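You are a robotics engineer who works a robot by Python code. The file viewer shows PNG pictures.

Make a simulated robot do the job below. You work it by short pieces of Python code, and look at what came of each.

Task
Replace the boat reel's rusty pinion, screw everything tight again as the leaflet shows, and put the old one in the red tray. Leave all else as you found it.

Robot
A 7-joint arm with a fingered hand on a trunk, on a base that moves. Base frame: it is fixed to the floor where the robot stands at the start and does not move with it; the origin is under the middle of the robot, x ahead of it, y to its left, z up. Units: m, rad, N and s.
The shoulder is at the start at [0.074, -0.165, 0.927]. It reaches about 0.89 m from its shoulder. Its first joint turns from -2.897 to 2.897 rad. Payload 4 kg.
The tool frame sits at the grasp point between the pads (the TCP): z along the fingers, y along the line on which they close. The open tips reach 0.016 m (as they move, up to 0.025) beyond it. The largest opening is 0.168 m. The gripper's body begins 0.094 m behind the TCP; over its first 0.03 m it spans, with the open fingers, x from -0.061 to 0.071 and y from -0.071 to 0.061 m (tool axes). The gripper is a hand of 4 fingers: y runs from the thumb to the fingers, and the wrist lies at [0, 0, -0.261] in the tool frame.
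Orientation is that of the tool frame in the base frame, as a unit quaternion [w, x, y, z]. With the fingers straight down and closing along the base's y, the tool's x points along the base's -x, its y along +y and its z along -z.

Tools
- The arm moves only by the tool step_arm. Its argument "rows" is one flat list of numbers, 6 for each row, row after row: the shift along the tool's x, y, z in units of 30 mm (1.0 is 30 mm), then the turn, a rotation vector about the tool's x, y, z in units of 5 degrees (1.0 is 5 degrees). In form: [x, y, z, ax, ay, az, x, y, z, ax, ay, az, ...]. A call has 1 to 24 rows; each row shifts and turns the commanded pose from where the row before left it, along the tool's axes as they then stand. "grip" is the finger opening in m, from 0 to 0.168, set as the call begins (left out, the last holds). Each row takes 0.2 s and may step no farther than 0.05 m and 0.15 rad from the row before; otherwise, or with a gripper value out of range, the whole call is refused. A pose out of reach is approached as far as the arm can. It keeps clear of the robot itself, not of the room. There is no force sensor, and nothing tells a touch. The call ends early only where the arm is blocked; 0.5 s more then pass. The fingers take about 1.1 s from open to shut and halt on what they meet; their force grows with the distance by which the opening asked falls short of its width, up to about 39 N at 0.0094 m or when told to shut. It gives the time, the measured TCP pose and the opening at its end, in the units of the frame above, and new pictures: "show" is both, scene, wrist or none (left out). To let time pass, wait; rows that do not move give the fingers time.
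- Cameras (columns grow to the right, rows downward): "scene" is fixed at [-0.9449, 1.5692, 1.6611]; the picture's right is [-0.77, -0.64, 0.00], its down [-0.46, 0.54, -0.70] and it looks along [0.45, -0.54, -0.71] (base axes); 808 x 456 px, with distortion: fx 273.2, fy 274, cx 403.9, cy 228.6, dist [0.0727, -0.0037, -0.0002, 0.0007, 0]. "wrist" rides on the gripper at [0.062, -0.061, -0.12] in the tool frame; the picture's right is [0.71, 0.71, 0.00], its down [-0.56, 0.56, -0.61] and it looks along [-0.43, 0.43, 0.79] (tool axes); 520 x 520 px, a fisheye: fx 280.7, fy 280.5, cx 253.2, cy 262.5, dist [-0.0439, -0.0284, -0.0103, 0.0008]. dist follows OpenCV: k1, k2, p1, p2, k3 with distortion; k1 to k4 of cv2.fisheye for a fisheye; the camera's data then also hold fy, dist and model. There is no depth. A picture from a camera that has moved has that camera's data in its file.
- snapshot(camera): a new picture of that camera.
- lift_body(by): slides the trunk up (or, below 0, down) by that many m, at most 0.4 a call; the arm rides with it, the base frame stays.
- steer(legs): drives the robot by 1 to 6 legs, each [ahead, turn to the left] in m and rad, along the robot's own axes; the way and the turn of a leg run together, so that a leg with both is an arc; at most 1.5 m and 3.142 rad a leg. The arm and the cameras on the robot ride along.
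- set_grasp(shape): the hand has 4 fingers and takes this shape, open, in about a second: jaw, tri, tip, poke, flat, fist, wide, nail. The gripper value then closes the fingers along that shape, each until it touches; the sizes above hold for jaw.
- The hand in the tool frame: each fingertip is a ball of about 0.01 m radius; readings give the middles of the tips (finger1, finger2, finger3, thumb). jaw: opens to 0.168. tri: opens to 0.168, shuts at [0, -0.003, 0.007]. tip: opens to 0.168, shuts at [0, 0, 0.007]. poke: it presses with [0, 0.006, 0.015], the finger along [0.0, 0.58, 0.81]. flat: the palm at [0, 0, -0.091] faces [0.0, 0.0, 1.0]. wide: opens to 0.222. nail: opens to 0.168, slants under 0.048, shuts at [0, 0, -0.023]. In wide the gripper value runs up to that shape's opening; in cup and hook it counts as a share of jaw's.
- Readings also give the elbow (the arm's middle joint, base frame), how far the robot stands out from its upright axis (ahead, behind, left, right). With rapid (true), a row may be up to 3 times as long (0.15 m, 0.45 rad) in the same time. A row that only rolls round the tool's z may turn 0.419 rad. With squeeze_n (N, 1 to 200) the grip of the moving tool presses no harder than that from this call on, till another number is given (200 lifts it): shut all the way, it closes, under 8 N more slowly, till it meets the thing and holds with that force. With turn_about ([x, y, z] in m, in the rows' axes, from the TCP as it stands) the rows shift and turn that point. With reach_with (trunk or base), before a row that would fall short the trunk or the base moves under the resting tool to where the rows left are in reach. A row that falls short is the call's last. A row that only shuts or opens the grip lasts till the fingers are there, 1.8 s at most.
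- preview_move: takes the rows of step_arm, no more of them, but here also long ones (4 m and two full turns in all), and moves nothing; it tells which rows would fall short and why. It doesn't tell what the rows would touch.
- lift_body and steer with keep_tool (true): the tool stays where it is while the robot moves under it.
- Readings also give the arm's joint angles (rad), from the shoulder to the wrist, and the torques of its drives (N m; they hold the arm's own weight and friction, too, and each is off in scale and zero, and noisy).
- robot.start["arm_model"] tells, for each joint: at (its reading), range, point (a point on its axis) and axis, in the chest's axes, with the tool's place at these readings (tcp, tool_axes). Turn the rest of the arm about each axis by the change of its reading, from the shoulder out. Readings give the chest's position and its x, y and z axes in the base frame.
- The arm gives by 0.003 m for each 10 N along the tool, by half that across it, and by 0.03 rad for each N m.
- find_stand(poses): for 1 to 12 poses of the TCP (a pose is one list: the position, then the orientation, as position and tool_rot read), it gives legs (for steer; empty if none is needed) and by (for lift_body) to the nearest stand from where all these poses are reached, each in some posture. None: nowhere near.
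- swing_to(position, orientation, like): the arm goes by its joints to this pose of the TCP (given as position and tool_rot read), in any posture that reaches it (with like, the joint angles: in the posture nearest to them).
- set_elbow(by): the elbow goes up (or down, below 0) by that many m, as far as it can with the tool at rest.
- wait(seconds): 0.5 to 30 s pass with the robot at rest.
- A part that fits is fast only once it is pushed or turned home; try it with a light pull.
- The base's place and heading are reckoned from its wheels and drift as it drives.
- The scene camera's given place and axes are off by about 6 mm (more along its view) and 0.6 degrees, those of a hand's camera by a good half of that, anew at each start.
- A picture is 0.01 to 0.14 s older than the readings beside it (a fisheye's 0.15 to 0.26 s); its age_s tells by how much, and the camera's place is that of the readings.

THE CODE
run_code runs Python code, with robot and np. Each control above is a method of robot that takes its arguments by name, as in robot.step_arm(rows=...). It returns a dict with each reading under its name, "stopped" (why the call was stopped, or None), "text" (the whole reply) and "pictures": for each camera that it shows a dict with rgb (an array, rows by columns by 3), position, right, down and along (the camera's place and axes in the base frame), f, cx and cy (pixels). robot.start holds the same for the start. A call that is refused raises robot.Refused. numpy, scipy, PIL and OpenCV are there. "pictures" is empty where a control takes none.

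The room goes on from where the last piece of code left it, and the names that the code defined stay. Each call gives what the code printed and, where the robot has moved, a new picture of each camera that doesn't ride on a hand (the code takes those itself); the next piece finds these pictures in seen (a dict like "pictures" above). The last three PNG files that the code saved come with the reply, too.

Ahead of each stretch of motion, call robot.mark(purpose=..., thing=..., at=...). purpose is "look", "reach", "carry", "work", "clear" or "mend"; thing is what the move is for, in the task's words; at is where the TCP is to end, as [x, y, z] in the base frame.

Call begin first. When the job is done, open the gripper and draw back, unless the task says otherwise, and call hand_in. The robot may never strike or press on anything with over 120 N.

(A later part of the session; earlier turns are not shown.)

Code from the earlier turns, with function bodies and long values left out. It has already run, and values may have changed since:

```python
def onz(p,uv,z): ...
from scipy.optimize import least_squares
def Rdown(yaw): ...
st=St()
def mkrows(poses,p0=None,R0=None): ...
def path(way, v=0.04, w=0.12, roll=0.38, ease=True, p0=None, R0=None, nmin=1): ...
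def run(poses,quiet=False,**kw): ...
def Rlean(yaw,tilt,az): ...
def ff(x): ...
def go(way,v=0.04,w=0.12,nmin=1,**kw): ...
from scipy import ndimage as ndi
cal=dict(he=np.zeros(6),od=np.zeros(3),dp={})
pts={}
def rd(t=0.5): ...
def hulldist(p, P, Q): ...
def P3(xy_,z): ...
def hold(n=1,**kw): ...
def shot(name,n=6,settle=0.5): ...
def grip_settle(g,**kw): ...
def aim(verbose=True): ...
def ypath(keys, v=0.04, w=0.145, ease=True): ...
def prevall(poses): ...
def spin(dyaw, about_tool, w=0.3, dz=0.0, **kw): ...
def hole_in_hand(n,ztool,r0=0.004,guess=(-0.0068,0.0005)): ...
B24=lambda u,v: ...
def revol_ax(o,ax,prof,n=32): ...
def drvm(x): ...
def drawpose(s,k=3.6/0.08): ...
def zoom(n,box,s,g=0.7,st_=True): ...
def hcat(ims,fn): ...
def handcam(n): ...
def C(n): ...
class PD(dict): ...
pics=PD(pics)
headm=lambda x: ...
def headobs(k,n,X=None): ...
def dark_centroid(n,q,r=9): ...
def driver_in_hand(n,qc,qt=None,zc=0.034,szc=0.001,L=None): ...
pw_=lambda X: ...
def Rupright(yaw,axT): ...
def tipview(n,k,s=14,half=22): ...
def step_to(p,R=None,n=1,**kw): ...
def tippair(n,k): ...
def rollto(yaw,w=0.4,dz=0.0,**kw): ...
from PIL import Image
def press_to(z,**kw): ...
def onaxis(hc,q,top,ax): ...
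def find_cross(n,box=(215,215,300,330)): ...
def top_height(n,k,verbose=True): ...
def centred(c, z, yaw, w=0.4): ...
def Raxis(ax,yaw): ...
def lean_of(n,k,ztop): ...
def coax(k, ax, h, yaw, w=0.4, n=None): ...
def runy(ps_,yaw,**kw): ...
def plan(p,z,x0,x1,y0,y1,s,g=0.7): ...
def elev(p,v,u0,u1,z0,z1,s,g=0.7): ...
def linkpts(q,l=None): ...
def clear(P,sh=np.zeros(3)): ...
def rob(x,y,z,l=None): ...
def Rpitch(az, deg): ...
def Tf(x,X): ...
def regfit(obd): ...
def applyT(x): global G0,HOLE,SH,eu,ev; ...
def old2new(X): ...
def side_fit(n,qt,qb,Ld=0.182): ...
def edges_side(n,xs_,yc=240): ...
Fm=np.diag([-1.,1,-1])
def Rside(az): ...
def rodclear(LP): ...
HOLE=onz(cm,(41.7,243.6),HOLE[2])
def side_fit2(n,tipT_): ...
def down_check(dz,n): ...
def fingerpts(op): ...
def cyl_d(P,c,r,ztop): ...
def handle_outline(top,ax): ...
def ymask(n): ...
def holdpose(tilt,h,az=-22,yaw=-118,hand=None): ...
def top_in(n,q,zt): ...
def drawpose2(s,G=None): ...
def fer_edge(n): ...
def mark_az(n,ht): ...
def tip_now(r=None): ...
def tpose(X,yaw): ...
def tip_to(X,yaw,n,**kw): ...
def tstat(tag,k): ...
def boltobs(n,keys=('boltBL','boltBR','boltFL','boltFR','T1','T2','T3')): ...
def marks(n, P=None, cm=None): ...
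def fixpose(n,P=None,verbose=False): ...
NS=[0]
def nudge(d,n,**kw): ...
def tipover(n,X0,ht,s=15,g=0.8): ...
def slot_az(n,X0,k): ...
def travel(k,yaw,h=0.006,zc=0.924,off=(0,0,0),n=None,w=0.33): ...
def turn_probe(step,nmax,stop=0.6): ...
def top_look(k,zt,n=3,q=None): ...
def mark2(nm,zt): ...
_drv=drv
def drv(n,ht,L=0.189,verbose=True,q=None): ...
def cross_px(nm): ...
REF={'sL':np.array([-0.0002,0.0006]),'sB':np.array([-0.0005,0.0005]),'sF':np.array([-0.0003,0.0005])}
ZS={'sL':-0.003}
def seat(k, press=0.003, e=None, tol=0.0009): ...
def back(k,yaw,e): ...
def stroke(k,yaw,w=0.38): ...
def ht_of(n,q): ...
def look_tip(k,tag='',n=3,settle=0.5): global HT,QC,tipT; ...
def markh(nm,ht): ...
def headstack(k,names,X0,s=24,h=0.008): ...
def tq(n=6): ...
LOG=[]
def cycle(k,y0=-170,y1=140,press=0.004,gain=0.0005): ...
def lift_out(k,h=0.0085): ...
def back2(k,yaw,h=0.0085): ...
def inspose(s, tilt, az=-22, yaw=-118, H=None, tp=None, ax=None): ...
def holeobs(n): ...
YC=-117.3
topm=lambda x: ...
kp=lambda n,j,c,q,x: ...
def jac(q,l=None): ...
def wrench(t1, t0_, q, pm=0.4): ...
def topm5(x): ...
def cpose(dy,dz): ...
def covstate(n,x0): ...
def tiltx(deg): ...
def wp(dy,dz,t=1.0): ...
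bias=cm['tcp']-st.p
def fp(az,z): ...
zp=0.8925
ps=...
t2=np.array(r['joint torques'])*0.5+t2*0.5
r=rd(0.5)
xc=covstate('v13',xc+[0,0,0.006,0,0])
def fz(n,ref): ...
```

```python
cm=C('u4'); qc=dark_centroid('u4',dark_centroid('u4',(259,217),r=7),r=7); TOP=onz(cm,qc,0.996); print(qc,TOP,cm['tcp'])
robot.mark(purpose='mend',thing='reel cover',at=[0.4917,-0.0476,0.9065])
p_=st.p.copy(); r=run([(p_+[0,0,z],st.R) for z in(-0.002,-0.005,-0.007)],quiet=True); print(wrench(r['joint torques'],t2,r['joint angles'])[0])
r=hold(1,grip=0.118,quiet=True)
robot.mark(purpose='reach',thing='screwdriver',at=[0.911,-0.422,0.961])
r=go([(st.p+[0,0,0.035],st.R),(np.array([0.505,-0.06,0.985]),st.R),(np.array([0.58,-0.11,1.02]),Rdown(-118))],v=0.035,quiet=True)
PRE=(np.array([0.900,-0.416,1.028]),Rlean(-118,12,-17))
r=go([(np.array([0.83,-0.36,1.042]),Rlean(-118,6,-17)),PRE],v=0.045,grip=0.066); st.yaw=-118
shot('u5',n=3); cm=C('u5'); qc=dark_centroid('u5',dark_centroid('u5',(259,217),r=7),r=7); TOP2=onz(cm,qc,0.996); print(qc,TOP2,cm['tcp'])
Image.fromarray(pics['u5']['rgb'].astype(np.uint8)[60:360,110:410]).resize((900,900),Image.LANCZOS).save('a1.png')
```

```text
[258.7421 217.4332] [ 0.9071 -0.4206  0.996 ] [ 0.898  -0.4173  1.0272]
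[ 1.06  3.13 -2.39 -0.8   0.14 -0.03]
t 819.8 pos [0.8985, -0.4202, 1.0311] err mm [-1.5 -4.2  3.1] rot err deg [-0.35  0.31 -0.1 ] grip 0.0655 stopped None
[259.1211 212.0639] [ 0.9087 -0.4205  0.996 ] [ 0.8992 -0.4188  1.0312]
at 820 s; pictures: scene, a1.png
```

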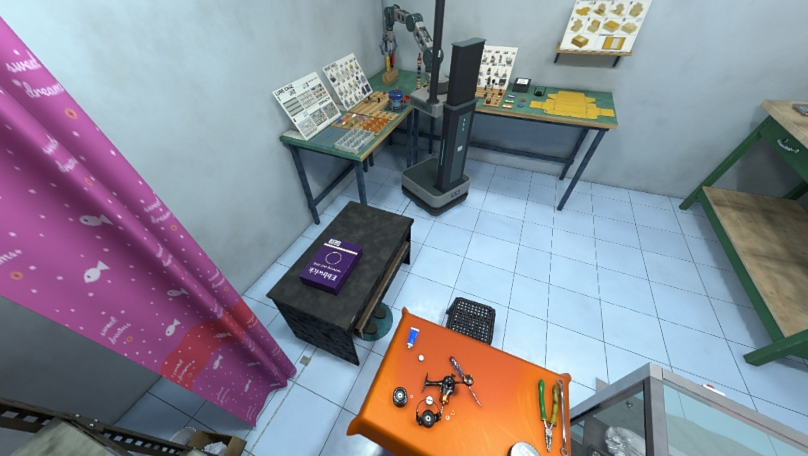

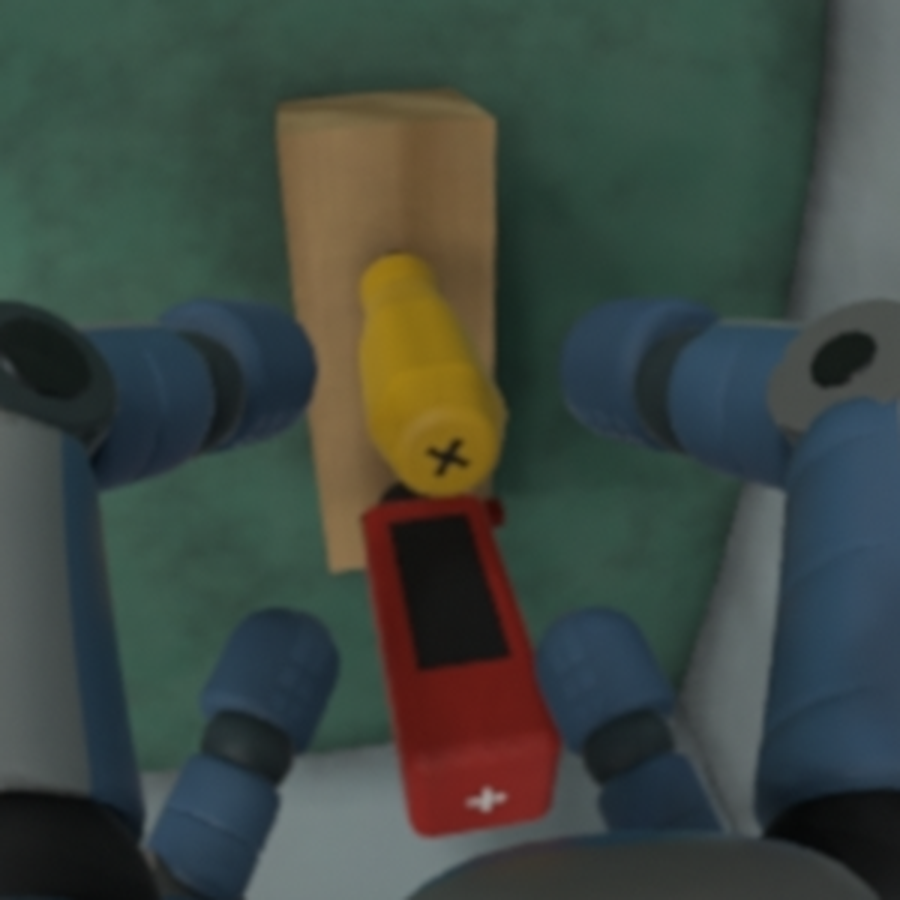

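```python
GP=(np.array([0.9110,-0.4202,0.9605]),Rlean(-118,2.8,-22))
r=go([(np.array([0.907,-0.4185,0.995]),Rlean(-118,7,-20)),GP],v=0.025,grip=0.052)
shot('u6',n=3); cm=C('u6'); QC=np.array([255.,292.]); QC=cross_px('u6'); ht_=0.996-cm['tcp'][2]; tp,a=drv('u6',ht_); print(ht_,a)
Image.fromarray(pics['u6']['rgb'].astype(np.uint8)[60:360,110:410]).resize((900,900),Image.LANCZOS).save('a1.png')
```

```text
t 821.8 pos [0.9097, -0.423, 0.9604] err mm [-1.3 -2.8 -0.1] rot err deg [-0.43 -0.04 -0.51] grip 0.0511 stopped None
u6 cross [258.1 286.6] top [  2.5  -1.5 -35.4] tip [  1.   -1.7 153.6] grip [ 2.2 -1.5] res 0.17
0.03536289289319683 [ 0.0079  0.0014 -1.    ]
at 822 s; pictures: scene, a1.png
```

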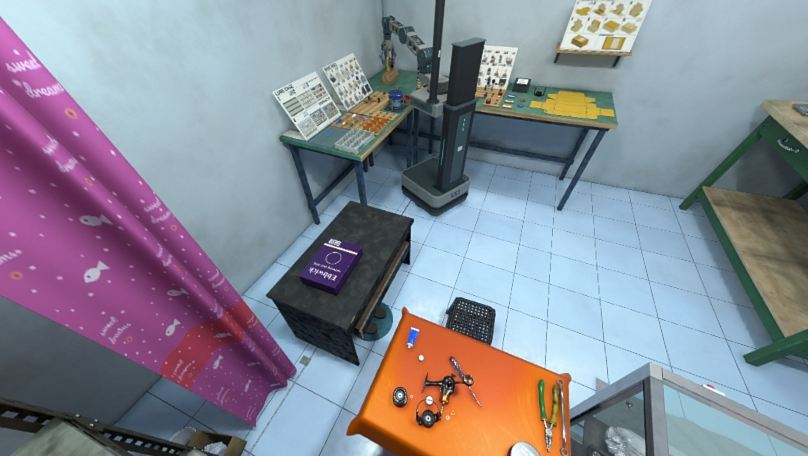

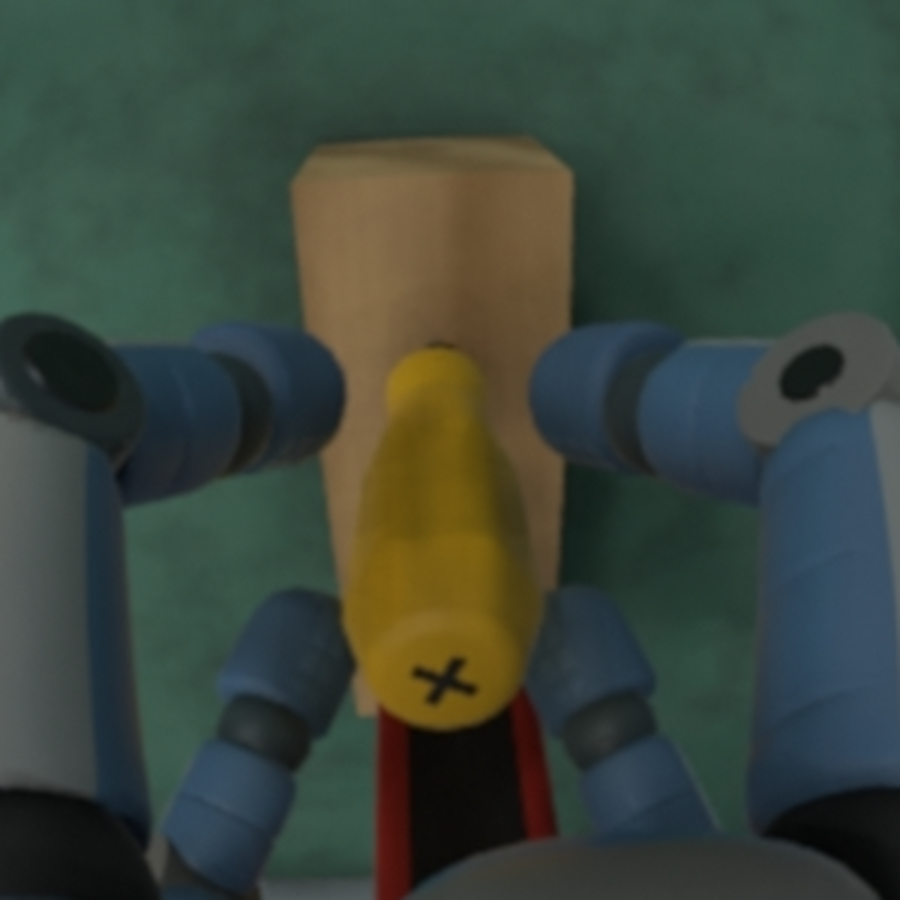

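```python
r=run([(st.p+st.R@np.array([0.0019,-0.0013,0]),st.R)],grip=0.031,squeeze_n=25,quiet=True); r=hold(1,grip=0.0); print(r['grip_width'],r['fingertips'])
shot('u7',n=3); QC=cross_px('u7'); HT=ht_of('u7',QC); tp_,ax_=drv('u7',HT); tipT=tp_.copy(); print(HT,0.996-C('u7')['tcp'][2])
# the hole as the commands see it
up=st.R@ax_*np.sign((st.R@ax_)[2]); T=st.p+st.R@tp_; Hc=T+up*(HOLE[2]-T[2])/up[2]; s0=(HOLE[2]-T[2])/up[2]; print(Hc,s0,np.degrees(np.arccos(up[2])))
ps=path([inspose(0.045,3.0,H=Hc),inspose(0.02,4.0,H=Hc),inspose(0.0,5.3,H=Hc),inspose(-0.012,6.5,H=Hc)],v=0.014); print(robot.preview_move(rows=mkrows(ps))['text'][:200])
```

```text
t 823.9 pos [0.9087, -0.4201, 0.9618] err mm [-2.  -2.2  1.4] rot err deg [-0.39  0.12 -0.42] grip 0.0317 stopped None
0.0317 [[0.0202, 0.0, 0.0053], [0.0003, 0.0225, 0.0049], [-0.0198, -0.0003, 0.0051], [-0.0004, -0.0201, 0.0037]]
u7 cross [257.8 291.3] top [ -0.2   1.1 -34.4] tip [  0.5   0.4 154.6] grip [-0.  1.] res 0.13
0.034418432758412755 0.034123535621250034
[ 0.9155 -0.4196  0.8704] 0.06439265647881016 2.6237814617263835
would fall short: row 4 (row 4: the arm can't take that pose from this posture; short by 0.014 m and 0.0 rad; another posture of the arm reaches the last pose; with reach_with the robot looks for a pl
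at 824 s; pictures: scene
```

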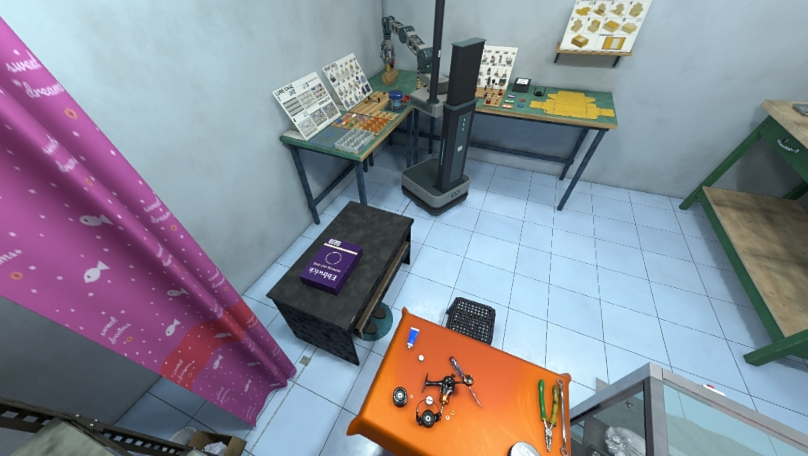

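```python
ps=path([inspose(0.045,3.5,H=Hc),inspose(0.02,4.9,H=Hc),inspose(0.0,6.3,H=Hc),inspose(-0.012,7.5,H=Hc)],v=0.014)
t=robot.preview_move(rows=mkrows(ps))['text']; print(t[:200])
if t.startswith('every'):
    robot.mark(purpose='carry',thing='screwdriver',at=[0.5527,-0.0572,1.048])
    X1=np.array(pts['sB'])+[-0.0004,0.0016,0.007]
    ps=ps[:-1]+path([ps[-1],(np.array([0.85,-0.375,1.065]),Rlean(-122,4,-22)),(np.array([0.62,-0.125,1.072]),Rdown(-175)),tpose(X1+[0.004,-0.004,0.012],-185),tpose(X1,-185)],v=0.04,w=0.14,p0=ps[-2][0],R0=ps[-2][1],ease=False)
    ps=ps[:-1]+[((ps[-2][0]*0.3+ps[-1][0]*0.7),ps[-1][1]),ps[-1]]
    prevall(ps); r=run(ps); st.yaw=-185; print(len(ps),r['joint angles'])
    ZS['sB']=-0.002; e=look_tip('sB','hover')
    n='k%d'%NS[0]; hcat([tipover(n,pts['sB'],HT),Image.fromarray(pics[n]['rgb'].astype(np.uint8)).resize((690,690),Image.LANCZOS)],'a1.png')
```

```text
every row is in reach
fingertips at the last pose, as now bent (base frame): [[0.902, -0.396, 1.033], [0.912, -0.424, 1.036], [0.883, -0.431, 1.033], [0.875, -0.404, 1.031]]
t 828.9 pos [0.5512, -0.0545, 1.0487] err mm [-0.7  0.7  0.9] rot err deg [-0.46  0.02 -0.27] grip 0.0311 stopped None
20 [0.424, -1.546, -0.007, 1.894, 0.012, 1.26, 2.594]
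k103 hover t829.4 y-185 tip[-1.1 -0.8  7.6] cmd[-0.3  0.9  6.9] m5 ih[0.8 1.5] ht34.1 x[257.8 290.5] mk14 r[20 23 20 20] tq7 -0.01
at 829 s; pictures: scene, a1.png
```

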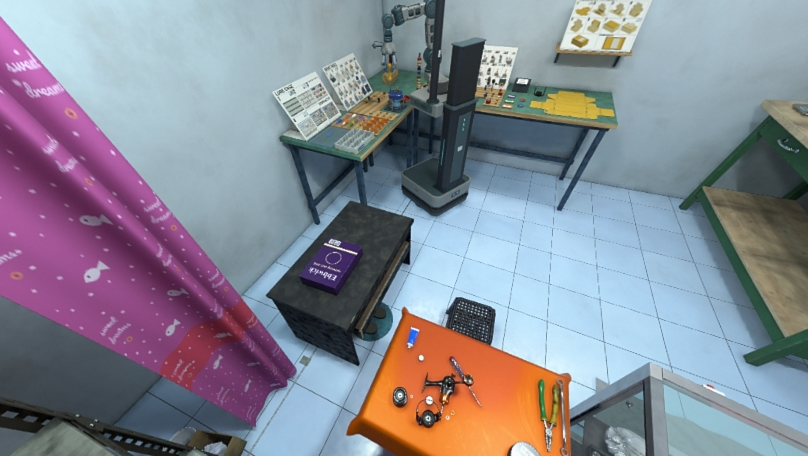

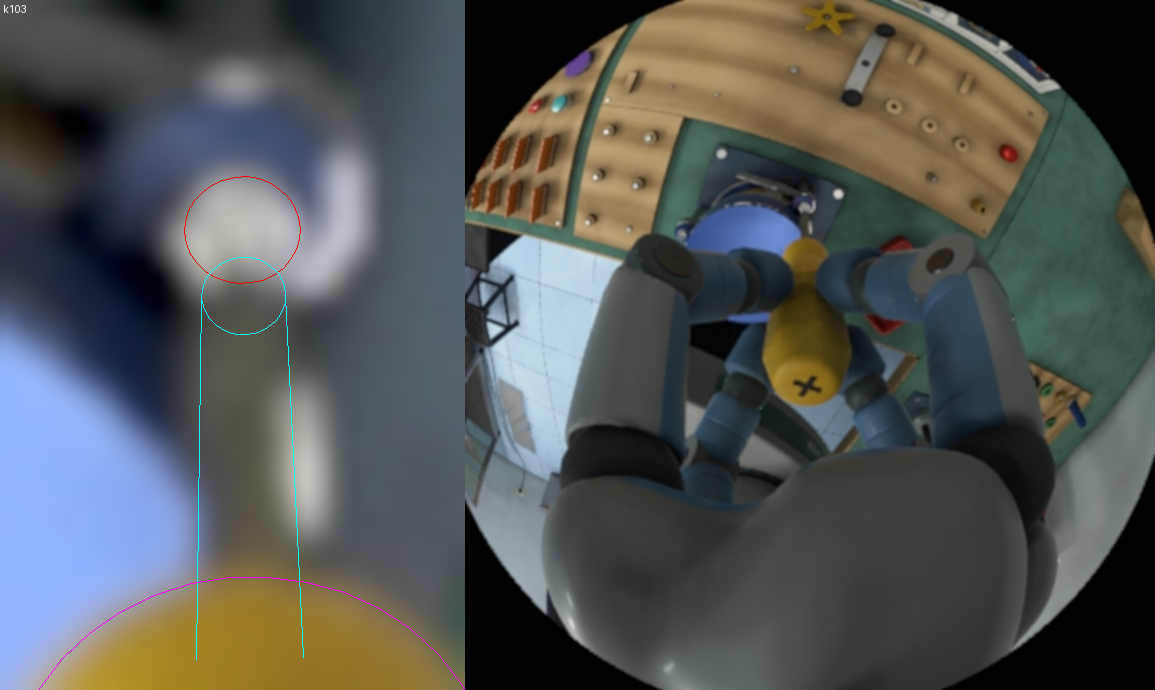

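```python
robot.mark(purpose='work',thing='back cover screw',at=[0.5527,-0.0572,1.038])
ZS['sB']=-0.0015
e=seat('sB',press=0.0055,e=e)
if e is not None:
    r=stroke('sB',120,w=0.3); e2=look_tip('sB','end'); ZS['sB']=0.5*(e[2]+0.0003+e2[2])
    cycle('sB',-185,120,press=0.005,gain=0.0003)
for n in ['k%d'%i for i in range(104,NS[0]+1)]:
    p=pics[n]; l=p['last']; print(n,'cmd %.4f meas %.4f dpz %.1f qc %s ht %.1f'%(p['cmd'][0][2],l['position'][2],cal['dp'][n][2],np.round(p['qc'],1),p['ht']*1000),l['joint torques'][2:4])
```

```text
k104 hover2 t830.5 y-185 tip[-0.1 -0.1  7.1] cmd[0.7 1.9 6.8] m5 ih[0.8 1.5] ht34.1 x[257.8 290.5] mk14 r[20 23 20 20] tq7 -0.02
k105 seat t832.2 y-185 tip[ 0.1 -0.1  0. ] cmd[ 0.3  2.  -7. ] m5 ih[0.  2.3] ht35.1 x[258.1 291.2] mk13 r[20 22 20 20] tq7 0.0
   missed
k106 hover t833.5 y-185 tip[-0.2  0.9  2.3] cmd[0.4 2.6 2.5] m5 ih[0.4 0.9] ht34.6 x[258.4 291.1] mk13 r[20 22 20 20] tq7 0.0
k107 seat t835.1 y-185 tip[-0.3 -0.2  0.1] cmd[-0.5  1.4 -5.7] m5 ih[-0.   2.5] ht35.0 x[258.  291.1] mk13 r[20 22 20 20] tq7 -0.04
   missed
k108 hover t836.3 y-185 tip[0.1 0.4 1.4] cmd[-0.5  2.   2.5] m5 ih[0.1 1. ] ht34.6 x[258.7 290.9] mk13 r[20 22 20 20] tq7 -0.02
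k109 seat t837.9 y-185 tip[-0.1 -0.1  0. ] cmd[-0.7  1.4 -5.7] m5 ih[-0.   2.8] ht35.0 x[257.7 290.9] mk13 r[20 22 20 20] tq7 0.02
   missed
k110 hover t839.2 y-185 tip[-0.8  0.4  2.5] cmd[-0.6  1.9  2.4] m5 ih[0.3 1.4] ht34.5 x[258.2 290.7] mk13 r[20 22 20 20] tq7 0.0
k111 seat t840.9 y-185 tip[ 0.2 -0.2  0.1] cmd[-0.1  1.4 -7.1] m5 ih[-0.3  2.9] ht34.5 x[257.6 290.9] mk13 r[20 22 21 20] tq7 -0.03
   missed
k104 cmd 1.0478 meas 1.0489 dpz -0.6 qc [257.8 290.5] ht 34.2 [-12.97, -6.64]
k105 cmd 1.0337 meas 1.0410 dpz -0.4 qc [258.1 291.2] ht 34.5 [-4.55, -1.9]
k106 cmd 1.0432 meas 1.0432 dpz -0.3 qc [258.4 291.1] ht 34.6 [-12.82, -6.53]
k107 cmd 1.0348 meas 1.0410 dpz -0.3 qc [258.  291.1] ht 34.8 [-5.87, -2.78]
k108 cmd 1.0431 meas 1.0423 dpz 0.0 qc [258.7 290.9] ht 34.7 [-12.95, -6.55]
k109 cmd 1.0347 meas 1.0400 dpz 0.1 qc [257.7 290.9] ht 34.8 [-5.95, -2.76]
k110 cmd 1.0429 meas 1.0434 dpz -0.4 qc [258.2 290.7] ht 34.7 [-12.58, -6.65]
k111 cmd 1.0335 meas 1.0407 dpz -0.2 qc [257.6 290.9] ht 34.6 [-4.36, -2.01]
at 842 s; pictures: scene
```

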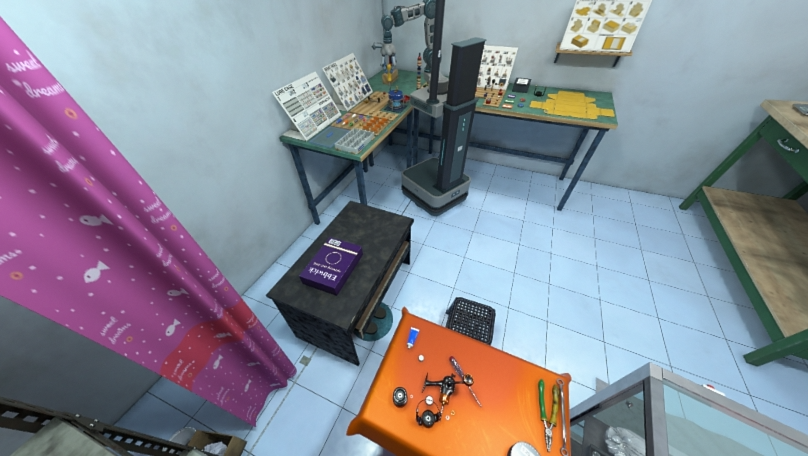

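```python
nudge([0.0002,0.0,-0.0065],3); print(st.last['position'],st.last['joint torques'][2:4])
turn_probe(15,6)
e=look_tip('sB','turned')
hcat([tipover(n,pts['sB'],HT) for n in('k88','k101','k111','k%d'%NS[0])],'a1.png')
```

```text
[0.5536, -0.0517, 1.0408] [-8.13, -4.07]
-170 z 1.0407 rz -0.24 tq7 -0.02 tq1 [0.45, -0.3] tq4 -2.98 twist 0.0
-155 z 1.0419 rz -0.07 tq7 -0.01 tq1 [0.39, 0.66] tq4 -4.17 twist 0.0
-140 z 1.0411 rz -0.23 tq7 -0.03 tq1 [0.5, -0.18] tq4 -3.62 twist 0.0
-125 z 1.0411 rz -0.49 tq7 -0.03 tq1 [0.1, -0.53] tq4 -3.51 twist 0.0
-110 z 1.0417 rz -0.46 tq7 0.01 tq1 [0.66, -0.38] tq4 -3.89 twist 0.0
-95 z 1.0411 rz -0.11 tq7 -0.04 tq1 [-0.42, 0.54] tq4 -4.27 twist 0.0
k112 turned t847.9 y-95 tip[-0.7  0.4  1. ] cmd[-1.2  1.1 -3.9] m3 ih[-0.8  0.4] ht34.7 x[258.5 291.1] mk13 r[20 22 20 20] tq7 -0.04
at 848 s; pictures: scene, a1.png
```

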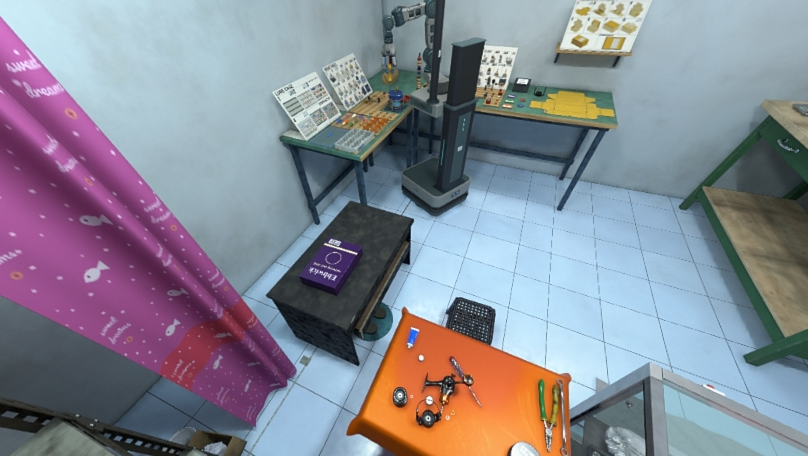

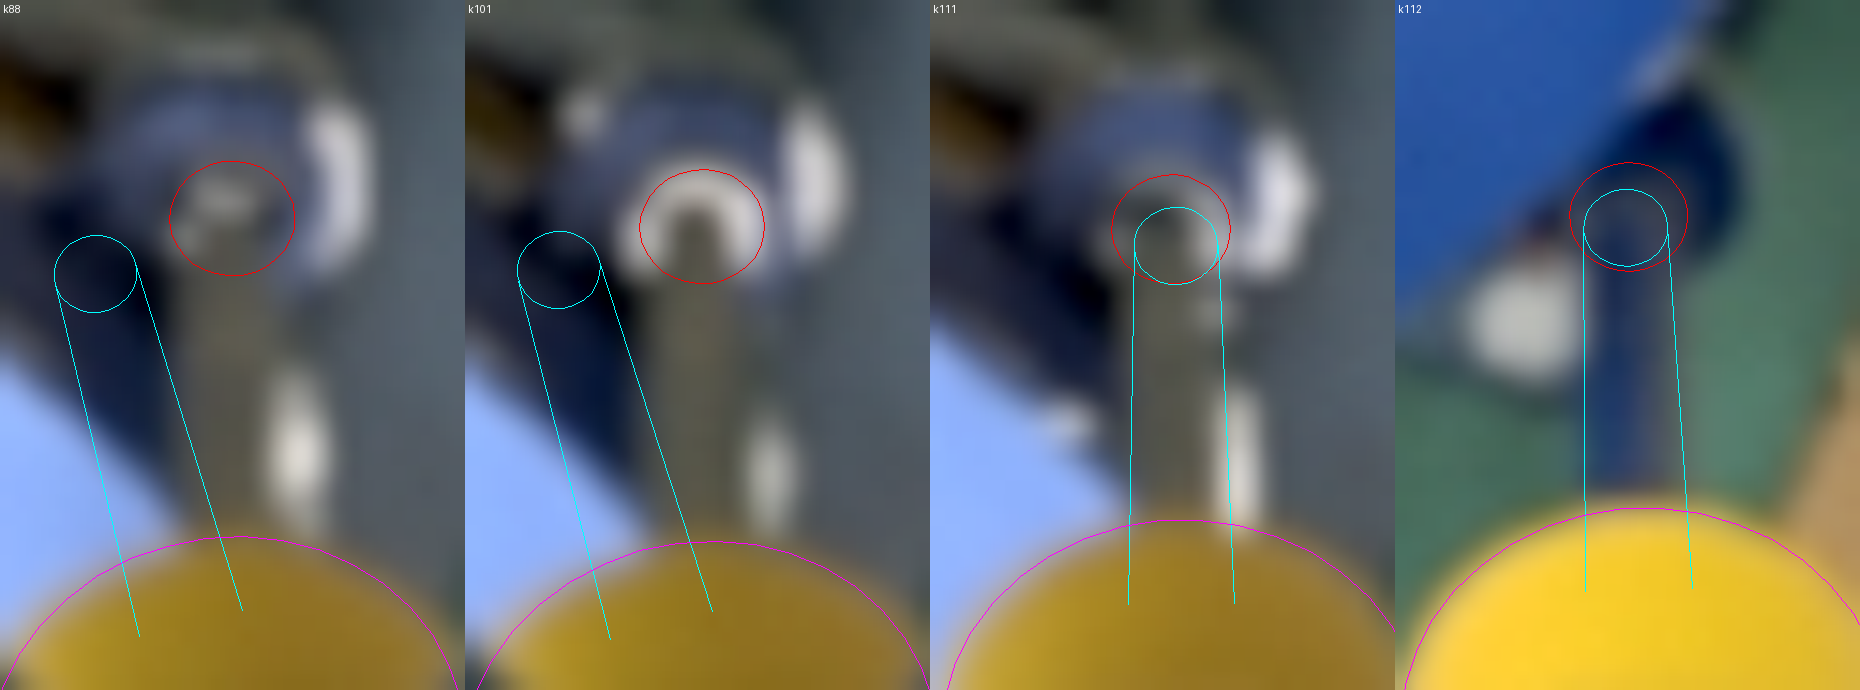

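```python
def yel(n):
    a=pics[n]['rgb'].astype(float); return (a[...,0]+a[...,1])/2-a[...,2]*1.2, a
def handle_edges(n):
    # outline of the handle's upper part
    cm=C('@'+n); qc=pics[n].get('qc',None); qc=cross_px(n) if qc is None else qc
    a=pics[n]['rgb'].astype(float); f=(a[...,0]-a[...,2])/(a.sum(2)+30); c0=qc+[0,-14]; out=[]
    for th in np.radians(np.arange(-25,206,4)):
        rr=np.arange(12,48,0.25); u=c0+rr[:,None]*[np.cos(th),np.sin(th)]; v=ndi.map_coordinates(f,[u[:,1],u[:,0]],order=1)
        i=np.where((v[:-1]>0.15)&(v[1:]<=0.15))[0]
        if len(i): i=i[-1]; out.append(u[i]+(u[i+1]-u[i])*(v[i]-0.15)/(v[i]-v[i+1]))
    return np.array(out),qc
def hfit(names,shape=None):
    E={n:handle_edges(n) for n in names}; A={}
    for n in names:
        hc=C('@'+n); tp,a=_drv(n,pics[n].get('ht',0.0345),verbose=False,q=E[n][1]); A[n]=np.linalg.solve(Fm,a)
    def f(y):
        r0,r1,d1,r2,d2=y[-5:]; o=[]
        for i,n in enumerate(names):
            hc=C('@'+n); top=onz(hc,E[n][1],y[i]); P=revol_ax(top-A[n]*0.06,A[n],[(r1,0.0),(r1,0.06-d1),(r2,0.06-d2),(r0,0.06)],72); o.append(hulldist(hc,P,E[n][0]))
        o.append([(y[0]-0.0343)/1e-5]); return np.concatenate(o)
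    s=least_squares(f,[pics[n].get('ht',0.0345) for n in names]+[0.010,0.0155,0.013,0.012,0.002],x_scale=1e-3,loss='soft_l1',f_scale=0.3); return s
pics['u7']['qc']=cross_px('u7'); pics['u7']['ht']=0.0343
pics['k19'].setdefault('ht',0.0345); pics['k22'].setdefault('ht',0.039)
names=['u7','k104','k111','k19','k22','k35','k41','k58','k70','k83','k88','k101']
s=hfit(names); print(np.round(s.x[-5:]*1000,2),np.median(np.abs(s.fun)))
for n,h in zip(names,s.x): print(n,round(h*1000,1),round(pics[n]['ht']*1000,1))
```

```text
[10.51 16.19 15.26 12.    2.02] 0.8541649524769213
u7 34.3 34.3
k104 27.1 34.2
k111 27.7 34.6
k19 34.2 34.5
k22 36.7 39.0
k35 43.1 42.8
k41 43.8 43.7
k58 43.2 44.3
k70 39.8 44.5
k83 48.4 47.6
k88 46.8 47.6
k101 47.6 48.5
at 848 s; pictures: none, as the robot has not moved
```

```python
r=stroke('sB',120,w=0.3); e2=look_tip('sB','end'); ZS['sB']=0.0005
back2('sB',-185); e=look_tip('sB','hover')
d=REF['sB']+np.array([0.0027,0])-e[:2]; p_=st.p.copy(); dz=-0.0005-e[2]
run([(p_+[d[0]*a,d[1]*a,dz*b],st.R) for a,b in((0.7,0.1),(1,0.3),(1,0.7),(1,1))],quiet=True); e=look_tip('sB','rim'); print(st.last['joint torques'][2:4])
hcat([tipover('k%d'%i,pts['sB'],HT) for i in range(NS[0]-2,NS[0]+1)],'a1.png')
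```

```text
k113 end t851.6 y120 tip[-0.4  0.5  0.6] cmd[-1.6  0.4 -3.9] m5 ih[0.1 2.5] ht34.7 x[257.3 290.7] mk-42 r[20 22 20 20] tq7 0.04
k114 hover t857.0 y-185 tip[-0.9 -3.2  8.6] cmd[-1.6  0.2  8.9] m5 ih[-0.1  2.4] ht34.5 x[257.5 290.5] mk12 r[20 22 20 20] tq7 -0.03
k115 rim t858.7 y-185 tip[3.2 0.8 2.4] cmd[ 2.   3.5 -0.1] m5 ih[-0.1  2.9] ht34.8 x[257.2 290.7] mk13 r[20 22 20 20] tq7 0.0
[-8.18, -4.23]
at 859 s; pictures: scene, a1.png
```

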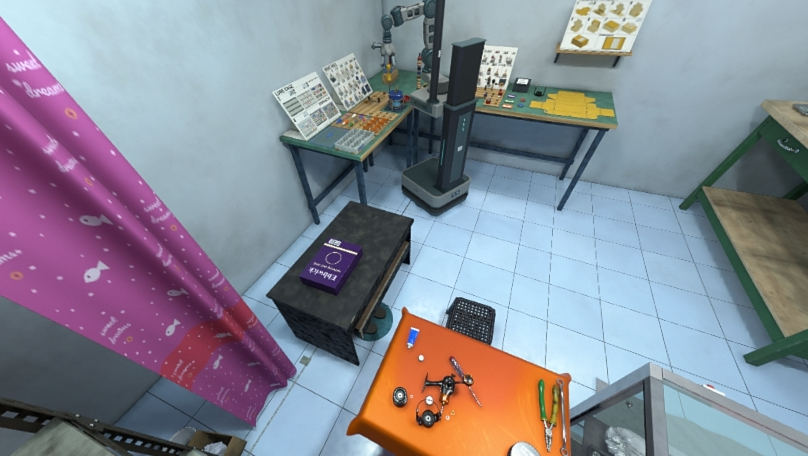

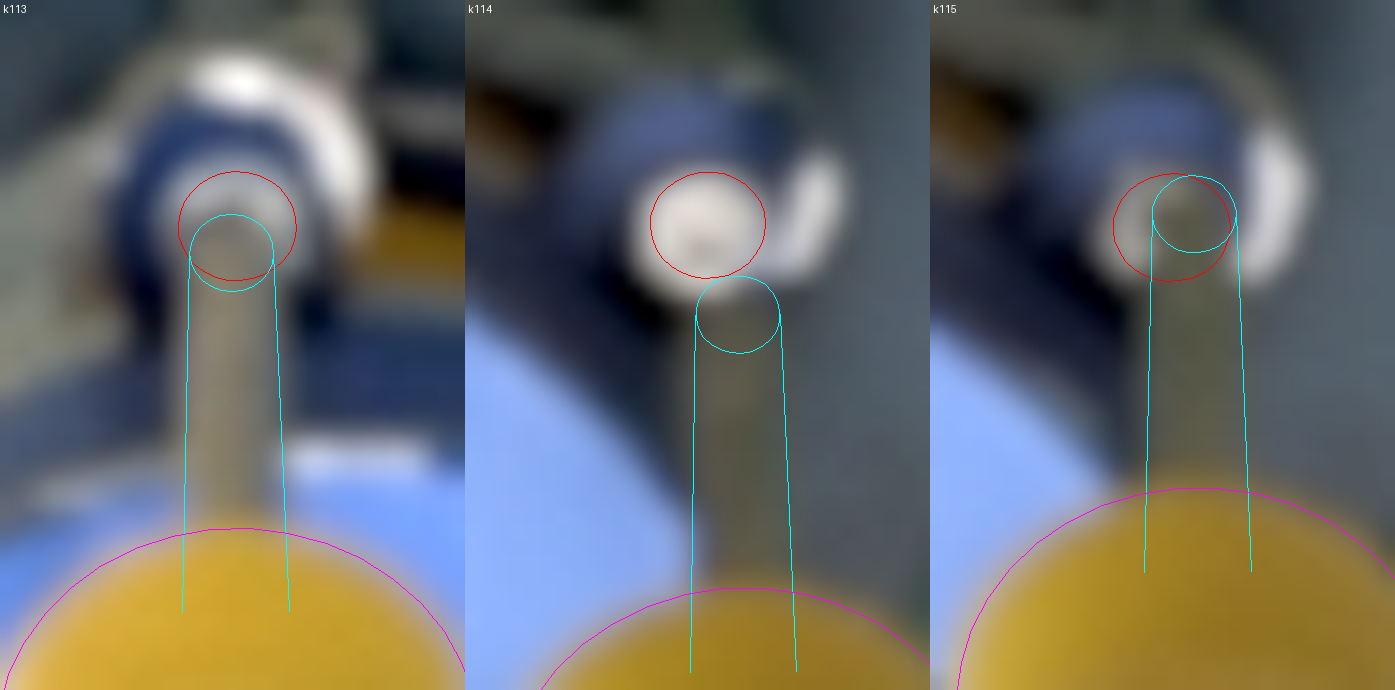

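```python
nudge([0,0,0.0055],2); ZS['sB']=0.0005
p_=st.p.copy(); d=(REF['sB']-np.array([0,0.0003]))-e[:2]; run([(p_+[d[0],d[1],0],st.R)],quiet=True)
e=seat('sB',press=0.005)
if e is not None:
    r=stroke('sB',120,w=0.3); e2=look_tip('sB','end'); ZS['sB']=0.5*(e[2]+0.0003+e2[2])
    cycle('sB',-185,120,press=0.005,gain=0.0003)
for n in ['k%d'%i for i in list(range(111,NS[0]+1))]:
    p=pics[n]; l=p['last']; print(n,'cmd %.4f meas %.4f dpz %.1f qc %s ht %.1f'%(p['cmd'][0][2],l['position'][2],cal['dp'][n][2],np.round(p['qc'],1),p['ht']*1000),l['joint torques'][2:4])
```

```text
k116 hover t860.6 y-185 tip[-0.6  1.2  5.1] cmd[-1.3  3.2  5.3] m5 ih[-0.1  2.4] ht34.5 x[257.4 290.5] mk12 r[20 22 20 20] tq7 0.0
k117 seat t862.1 y-185 tip[-0.1 -0.1  0.9] cmd[-0.5  2.2 -4.1] m5 ih[0.4 3.3] ht34.9 x[256.9 290.8] mk12 r[20 22 20 20] tq7 -0.01
k118 end t866.8 y120 tip[-0.2  0.9  1.3] cmd[-0.2  2.1 -4. ] m5 ih[0.5 2.6] ht35.0 x[257.1 291.3] mk-43 r[20 22 20 20] tq7 0.01
k119 hover t872.3 y-185 tip[-0.4  1.8  9.5] cmd[-0.6  2.8  9.8] m5 ih[-0.4  1.7] ht34.8 x[258.1 291.1] mk12 r[20 22 20 20] tq7 -0.02
k120 seat t873.9 y-185 tip[-0.3  0.1  1.2] cmd[-0.9  1.9 -3.3] m5 ih[-1.1  1.9] ht35.1 x[258.2 291.3] mk13 r[20 22 20 20] tq7 -0.02
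k121 end t877.8 y120 tip[-0.4  0.8  1.1] cmd[-1.2  1.8 -3.2] m5 ih[-0.9  2.5] ht35.1 x[257.6 291.1] mk-43 r[20 22 20 20] tq7 -0.01
k111 cmd 1.0335 meas 1.0407 dpz -0.2 qc [257.6 290.9] ht 34.6 [-4.36, -2.01]
k112 cmd 1.0367 meas 1.0411 dpz 0.4 qc [258.5 291.1] ht 34.6 [-7.34, -4.06]
k113 cmd 1.0367 meas 1.0419 dpz -0.1 qc [257.3 290.7] ht 34.7 [-7.09, -3.67]
k114 cmd 1.0496 meas 1.0492 dpz -0.3 qc [257.5 290.5] ht 34.6 [-11.87, -6.71]
k115 cmd 1.0404 meas 1.0422 dpz 0.3 qc [257.2 290.7] ht 34.7 [-8.18, -4.23]
k116 cmd 1.0459 meas 1.0458 dpz -0.1 qc [257.4 290.5] ht 34.6 [-11.77, -6.64]
k117 cmd 1.0364 meas 1.0416 dpz -0.3 qc [256.9 290.8] ht 34.7 [-7.28, -3.93]
k118 cmd 1.0364 meas 1.0422 dpz -0.3 qc [257.1 291.3] ht 34.8 [-7.56, -3.93]
k119 cmd 1.0502 meas 1.0502 dpz -0.2 qc [258.1 291.1] ht 34.8 [-10.8, -6.3]
k120 cmd 1.0370 meas 1.0424 dpz -0.6 qc [258.2 291.3] ht 35.0 [-6.32, -3.88]
k121 cmd 1.0370 meas 1.0417 dpz -0.3 qc [257.6 291.1] ht 35.0 [-6.63, -3.66]
at 878 s; pictures: scene
```

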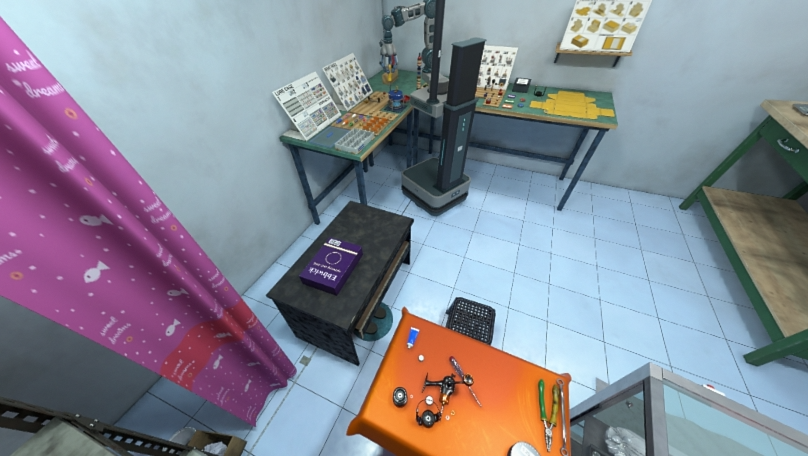

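```python
ZS['sB']=0.0012
cycle('sB',-185,120,press=0.005,gain=0.0001)
back2('sB',-185); e=seat('sB',press=0.0045)
if e is not None:
    r=spin(170,[tipT[0],tipT[1],0],w=0.33)
    z=(st.p+st.R@tipT-pts['sB'])[2]; up=ZS['sB']+0.0012-z; print(up)
    r=spin(135,[tipT[0],tipT[1],0],w=0.14,dz=up); e=look_tip('sB','eased'); print(r['joint torques'][2:4])
print(LOG[-3:])
```

```text
k122 hover t883.1 y-185 tip[-0.3 -0.   9.6] cmd[-1.2  1.9  9.7] m5 ih[-0.8  2.2] ht35.0 x[257.9 291. ] mk12 r[20 22 20 20] tq7 -0.04
k123 seat t884.9 y-185 tip[-0.4  0.2  1.7] cmd[-0.8  1.6 -3.1] m5 ih[-0.5  3.7] ht36.4 x[256.8 291.2] mk12 r[20 20 20 20] tq7 0.01
k124 end t889.0 y120 tip[-0.7  1.2  1.5] cmd[-1.   1.4 -3. ] m5 ih[-0.5  3.5] ht36.0 x[256.8 291.2] mk-43 r[20 20 20 20] tq7 -0.02
k125 hover t894.6 y-185 tip[-0.4  0.1  9. ] cmd[-1.2  2.2  9.7] m5 ih[-0.9  2.1] ht35.1 x[257.9 291.5] mk12 r[20 22 20 20] tq7 -0.02
k126 seat t896.5 y-185 tip[ 0.1 -0.1  1.4] cmd[-1.   2.4 -2. ] m5 ih[-1.  3.] ht36.1 x[257.4 291.3] mk12 r[20 21 20 21] tq7 -0.04
0.004726568472132998
k127 eased t903.7 y120 tip[-0.3  1.2  3.2] cmd[-0.9  2.9  2.5] m5 ih[-1.6  2.2] ht35.2 x[257.8 291. ] mk-44 r[20 21 20 20] tq7 0.02
[-12.21, -6.8]
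[('sB', -2.1, -2.0), ('sB', 1.2, 1.1), ('sB', 1.7, 1.5)]
at 904 s; pictures: scene
```

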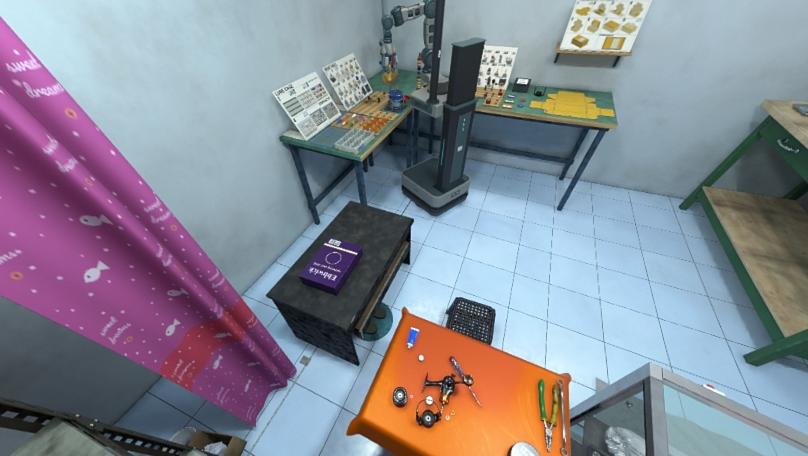

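```python
tp_,ax_=drv('k127',HT); Hc=np.array([0.9145,-0.4201,0.8704])
def to_holder():
    hp=inspose(-0.006,7,H=Hc)
    robot.mark(purpose='carry',thing='screwdriver to its holder',at=[float(x) for x in inspose(0.062,2.6,H=Hc)[0]])
    aim(False); y0=st.yaw; p0=st.p.copy(); zt=(st.p+st.R@tipT)[2]
    keys=[(p0+[0,0,0.006],y0,0.006),(p0+[0.003,0,0.962-zt if np.linalg.norm(p0[:2]-pts['sB'][:2])>0.02 else 0.028],y0+(-118-y0)*0.03,0.025),((0.66,-0.16,1.085),y0+(-118-y0)*0.4),((0.82,-0.345,1.068),-118)]
    p1=ypath(keys,v=0.04,w=0.3,ease=False)
    p2=path([inspose(-0.022,9,H=Hc),hp],v=0.03,w=0.08,p0=p1[-1][0],R0=p1[-1][1],ease=False)
    p2=p2[:-1]+path([hp],v=0.009,p0=p2[-2][0],R0=p2[-2][1],ease=False)
    ps=p1+p2; prevall(ps); r=run(ps,rapid=True); st.yaw=-118; return r
r=to_holder(); shot('u8',n=3); X,L,T=holeobs('u8'); tipover('u8',X,HT).save('a1.png')
```

```text
k127 cross [257.8 291. ] top [  0.7   0.2 -35.5] tip [ -1.6   2.2 153.5] grip [0.2 0.6] res 0.18
t 908.6 pos [0.8933, -0.4143, 1.0309] err mm [-2.5 -1.5  2.3] rot err deg [-0.47 -0.29 -0.61] grip 0.0307 stopped None
u8 hole px [257.4 161.1] [255.7 158.6] hole [ 0.9137 -0.4227  0.8704] tip [ 0.9106 -0.4233  0.8793] lands [ 0.9115 -0.4238  0.8704] miss mm [-2.2 -1.1  0. ] tilt 7.0
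at 909 s; pictures: scene, a1.png
```

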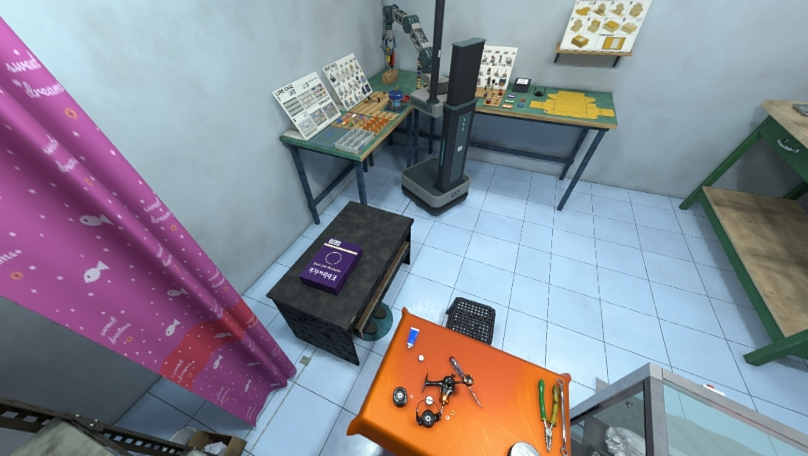

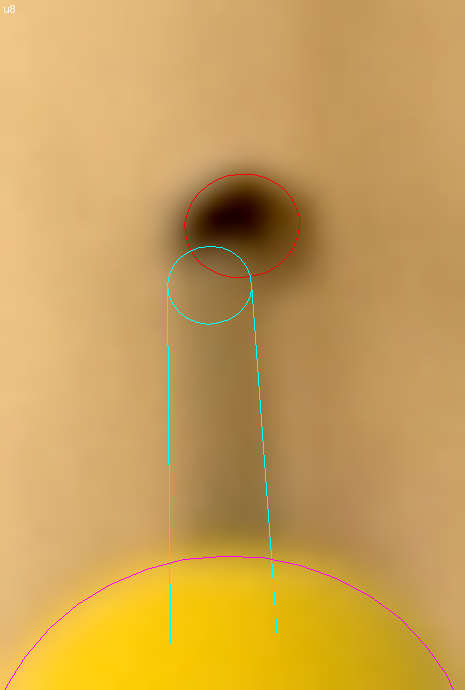

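```python
def into_holder():
    r=go([inspose(0.0,6.3,H=Hc),inspose(0.009,5.6,H=Hc)],v=0.005,quiet=True); dz=r['position'][2]-st.p[2]; print('lag',round(dz*1000,1),r['joint torques'][2:4])
    if dz>0.0035 or r['joint torques'][2]>-23: return False
    r=go([inspose(0.025,4.4,H=Hc),inspose(0.045,3.2,H=Hc),inspose(0.063,2.3,H=Hc)],v=0.012); print(r['joint torques'])
    return r['position'][2]-st.p[2]<0.004
def leave_holder():
    robot.mark(purpose='clear',thing='screwdriver',at=[0.9,-0.416,1.03])
    r=hold(1,grip=0.066,quiet=True); p0_=st.p.copy()
    return go([(p0_+[-0.002,0.001,0.03],Rlean(-118,6,-20)),(np.array([0.898,-0.415,1.03]),Rlean(-118,12,-17))],v=0.025,quiet=True)
Hc=Hc+[0.0008,0.0003,0]
if into_holder():
    leave_holder()
    robot.mark(purpose='reach',thing='reel cover',at=[0.4913,-0.0491,0.906])
    r=go([(np.array([0.83,-0.36,1.04]),Rlean(-118,5,-17)),(np.array([0.56,-0.095,1.0]),Rdown(YC)),(np.array([0.4913,-0.0482,0.96]),Rdown(YC)),(np.array([0.4915,-0.0482,0.925]),Rdown(YC))],v=0.042,grip=0.122); st.yaw=YC
    rd(0.5); xc=covstate('v14',[0.492,-0.0497,0.9088,0,0])
    Image.fromarray(pics['v14']['rgb'].astype(np.uint8)[40:400,60:460]).resize((1200,1080),Image.LANCZOS).save('a1.png')
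```

```text
lag 2.4 [-26.96, -6.58]
t 912.4 pos [0.9079, -0.4209, 0.964] err mm [-3.4 -2.5  3.2] rot err deg [-0.24 -0.21 -0.43] grip 0.0308 stopped None
[0.05, 0.79, -29.01, -6.52, -0.11, 0.0, 0.04]
t 919.4 pos [0.4928, -0.0495, 0.9253] err mm [ 1.3 -1.3  0.3] rot err deg [-0.45 -0.14 -0.6 ] grip 0.1214 stopped None
v14 [ 0.4917 -0.0496  0.9092 -0.0001  0.001 ] 0.21 ear rise mm {'sB': 0.4, 'sL': 1.6, 'sF': 0.1} tcp [ 0.4926 -0.0502  0.9255]
at 920 s; pictures: scene, a1.png
```

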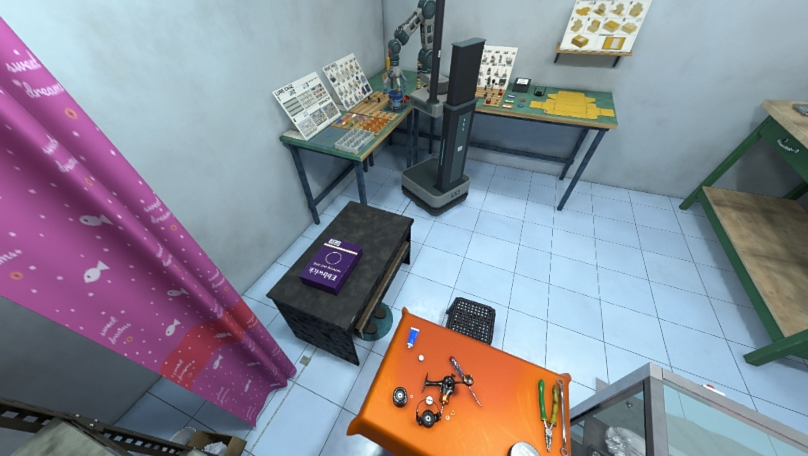

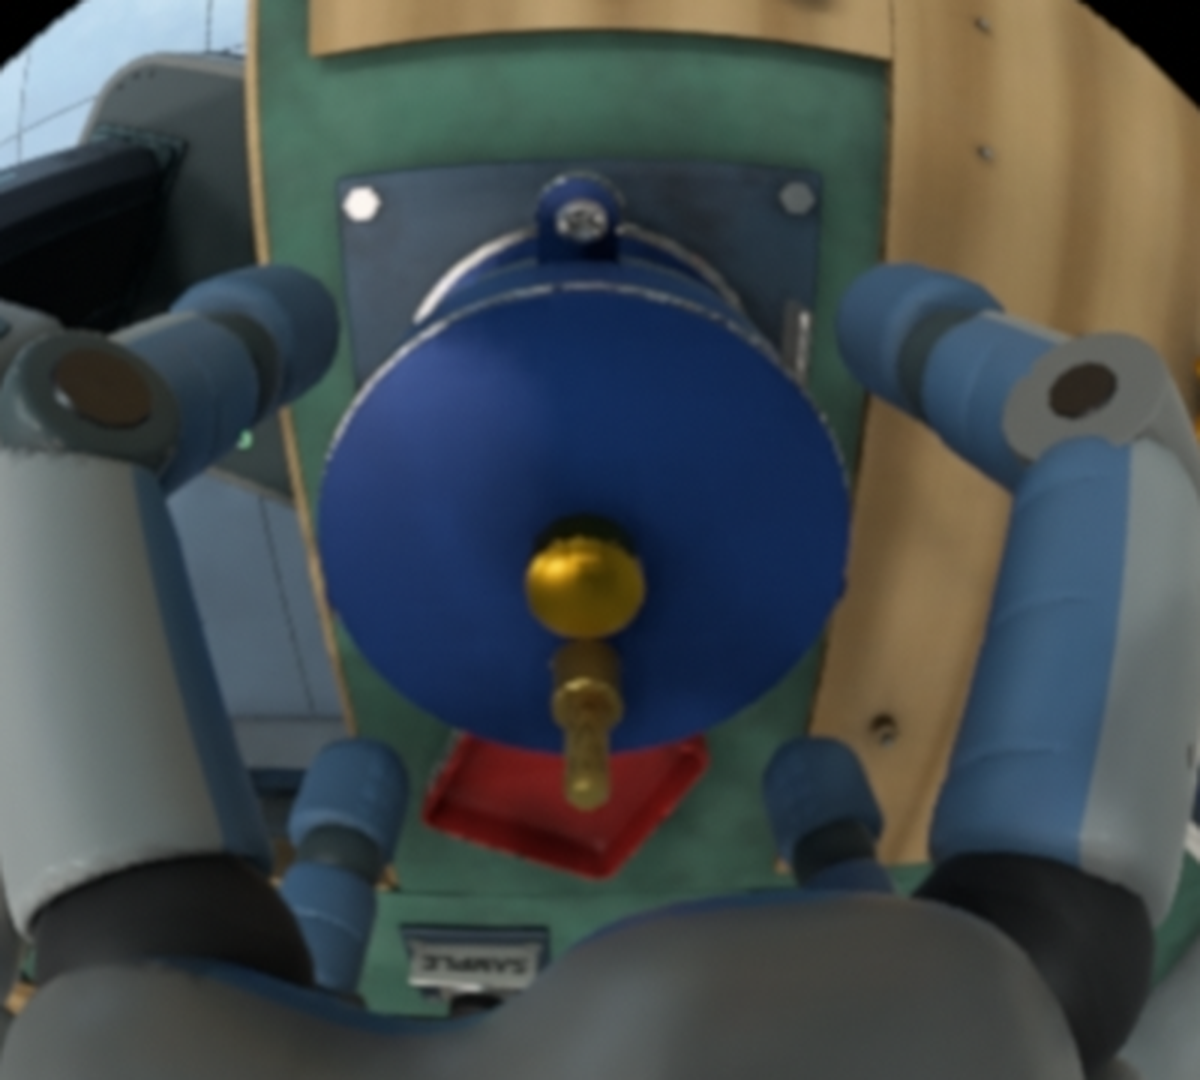

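```python
d=xc[:2]-C('v14')['tcp'][:2]
r=run([(st.p+[d[0]*a,d[1]*a,-0.0192*b],st.R) for a,b in((0.6,0.45),(1,0.85),(1,1))],grip=0.112,quiet=True); t2=np.array(r['joint torques'])
r=grip_settle(0.085,squeeze_n=7); print(r['grip_width'],r['fingertips'],wrench(r['joint torques'],t2,r['joint angles'])[0])
xc=covstate('v15',[xc[0],xc[1],0.9088,0,0]); GRIP0=(st.p.copy(),st.R.copy())
robot.mark(purpose='carry',thing='reel cover',at=[0.4913,-0.0491,0.99])
r=run([(st.p+[0,0,z],st.R) for z in(0.001,0.003,0.0055,0.008)],squeeze_n=14); r=rd(0.5); print(wrench(r['joint torques'],t2,r['joint angles'])[0])
xc=covstate('v16',xc+[0,0,0.007,0,0])
hcat([zoom(n,(215,90,295,170),12,g=0.6) for n in('v15','v16')],'a2.png')
```

```text
0.0985 [[0.0586, -0.0005, 0.0066], [0.0004, 0.0587, 0.0068], [-0.0588, 0.0005, 0.0072], [-0.0003, -0.0591, 0.006]] [ 1.01  1.49  0.07 -0.39  0.35  0.01]
v15 [ 0.4915 -0.0506  0.909   0.0002  0.0002] 0.13 ear rise mm {'sB': 0.5, 'sL': 0.5, 'sF': 0.1} tcp [ 0.4911 -0.05    0.9053]
t 924.2 pos [0.4921, -0.0479, 0.9137] err mm [ 1.5 -0.3 -0.1] rot err deg [-0.45 -0.14 -0.6 ] grip 0.0976 stopped None
[ 1.42  2.33 -0.8  -0.59  0.41 -0.01]
v16 [ 0.4917 -0.0506  0.9167  0.0001  0.0001] 0.13 ear rise mm {'sB': 8.2, 'sL': 8.1, 'sF': 8.0} tcp [ 0.4913 -0.0501  0.913 ]
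at 925 s; pictures: scene, a2.png
```

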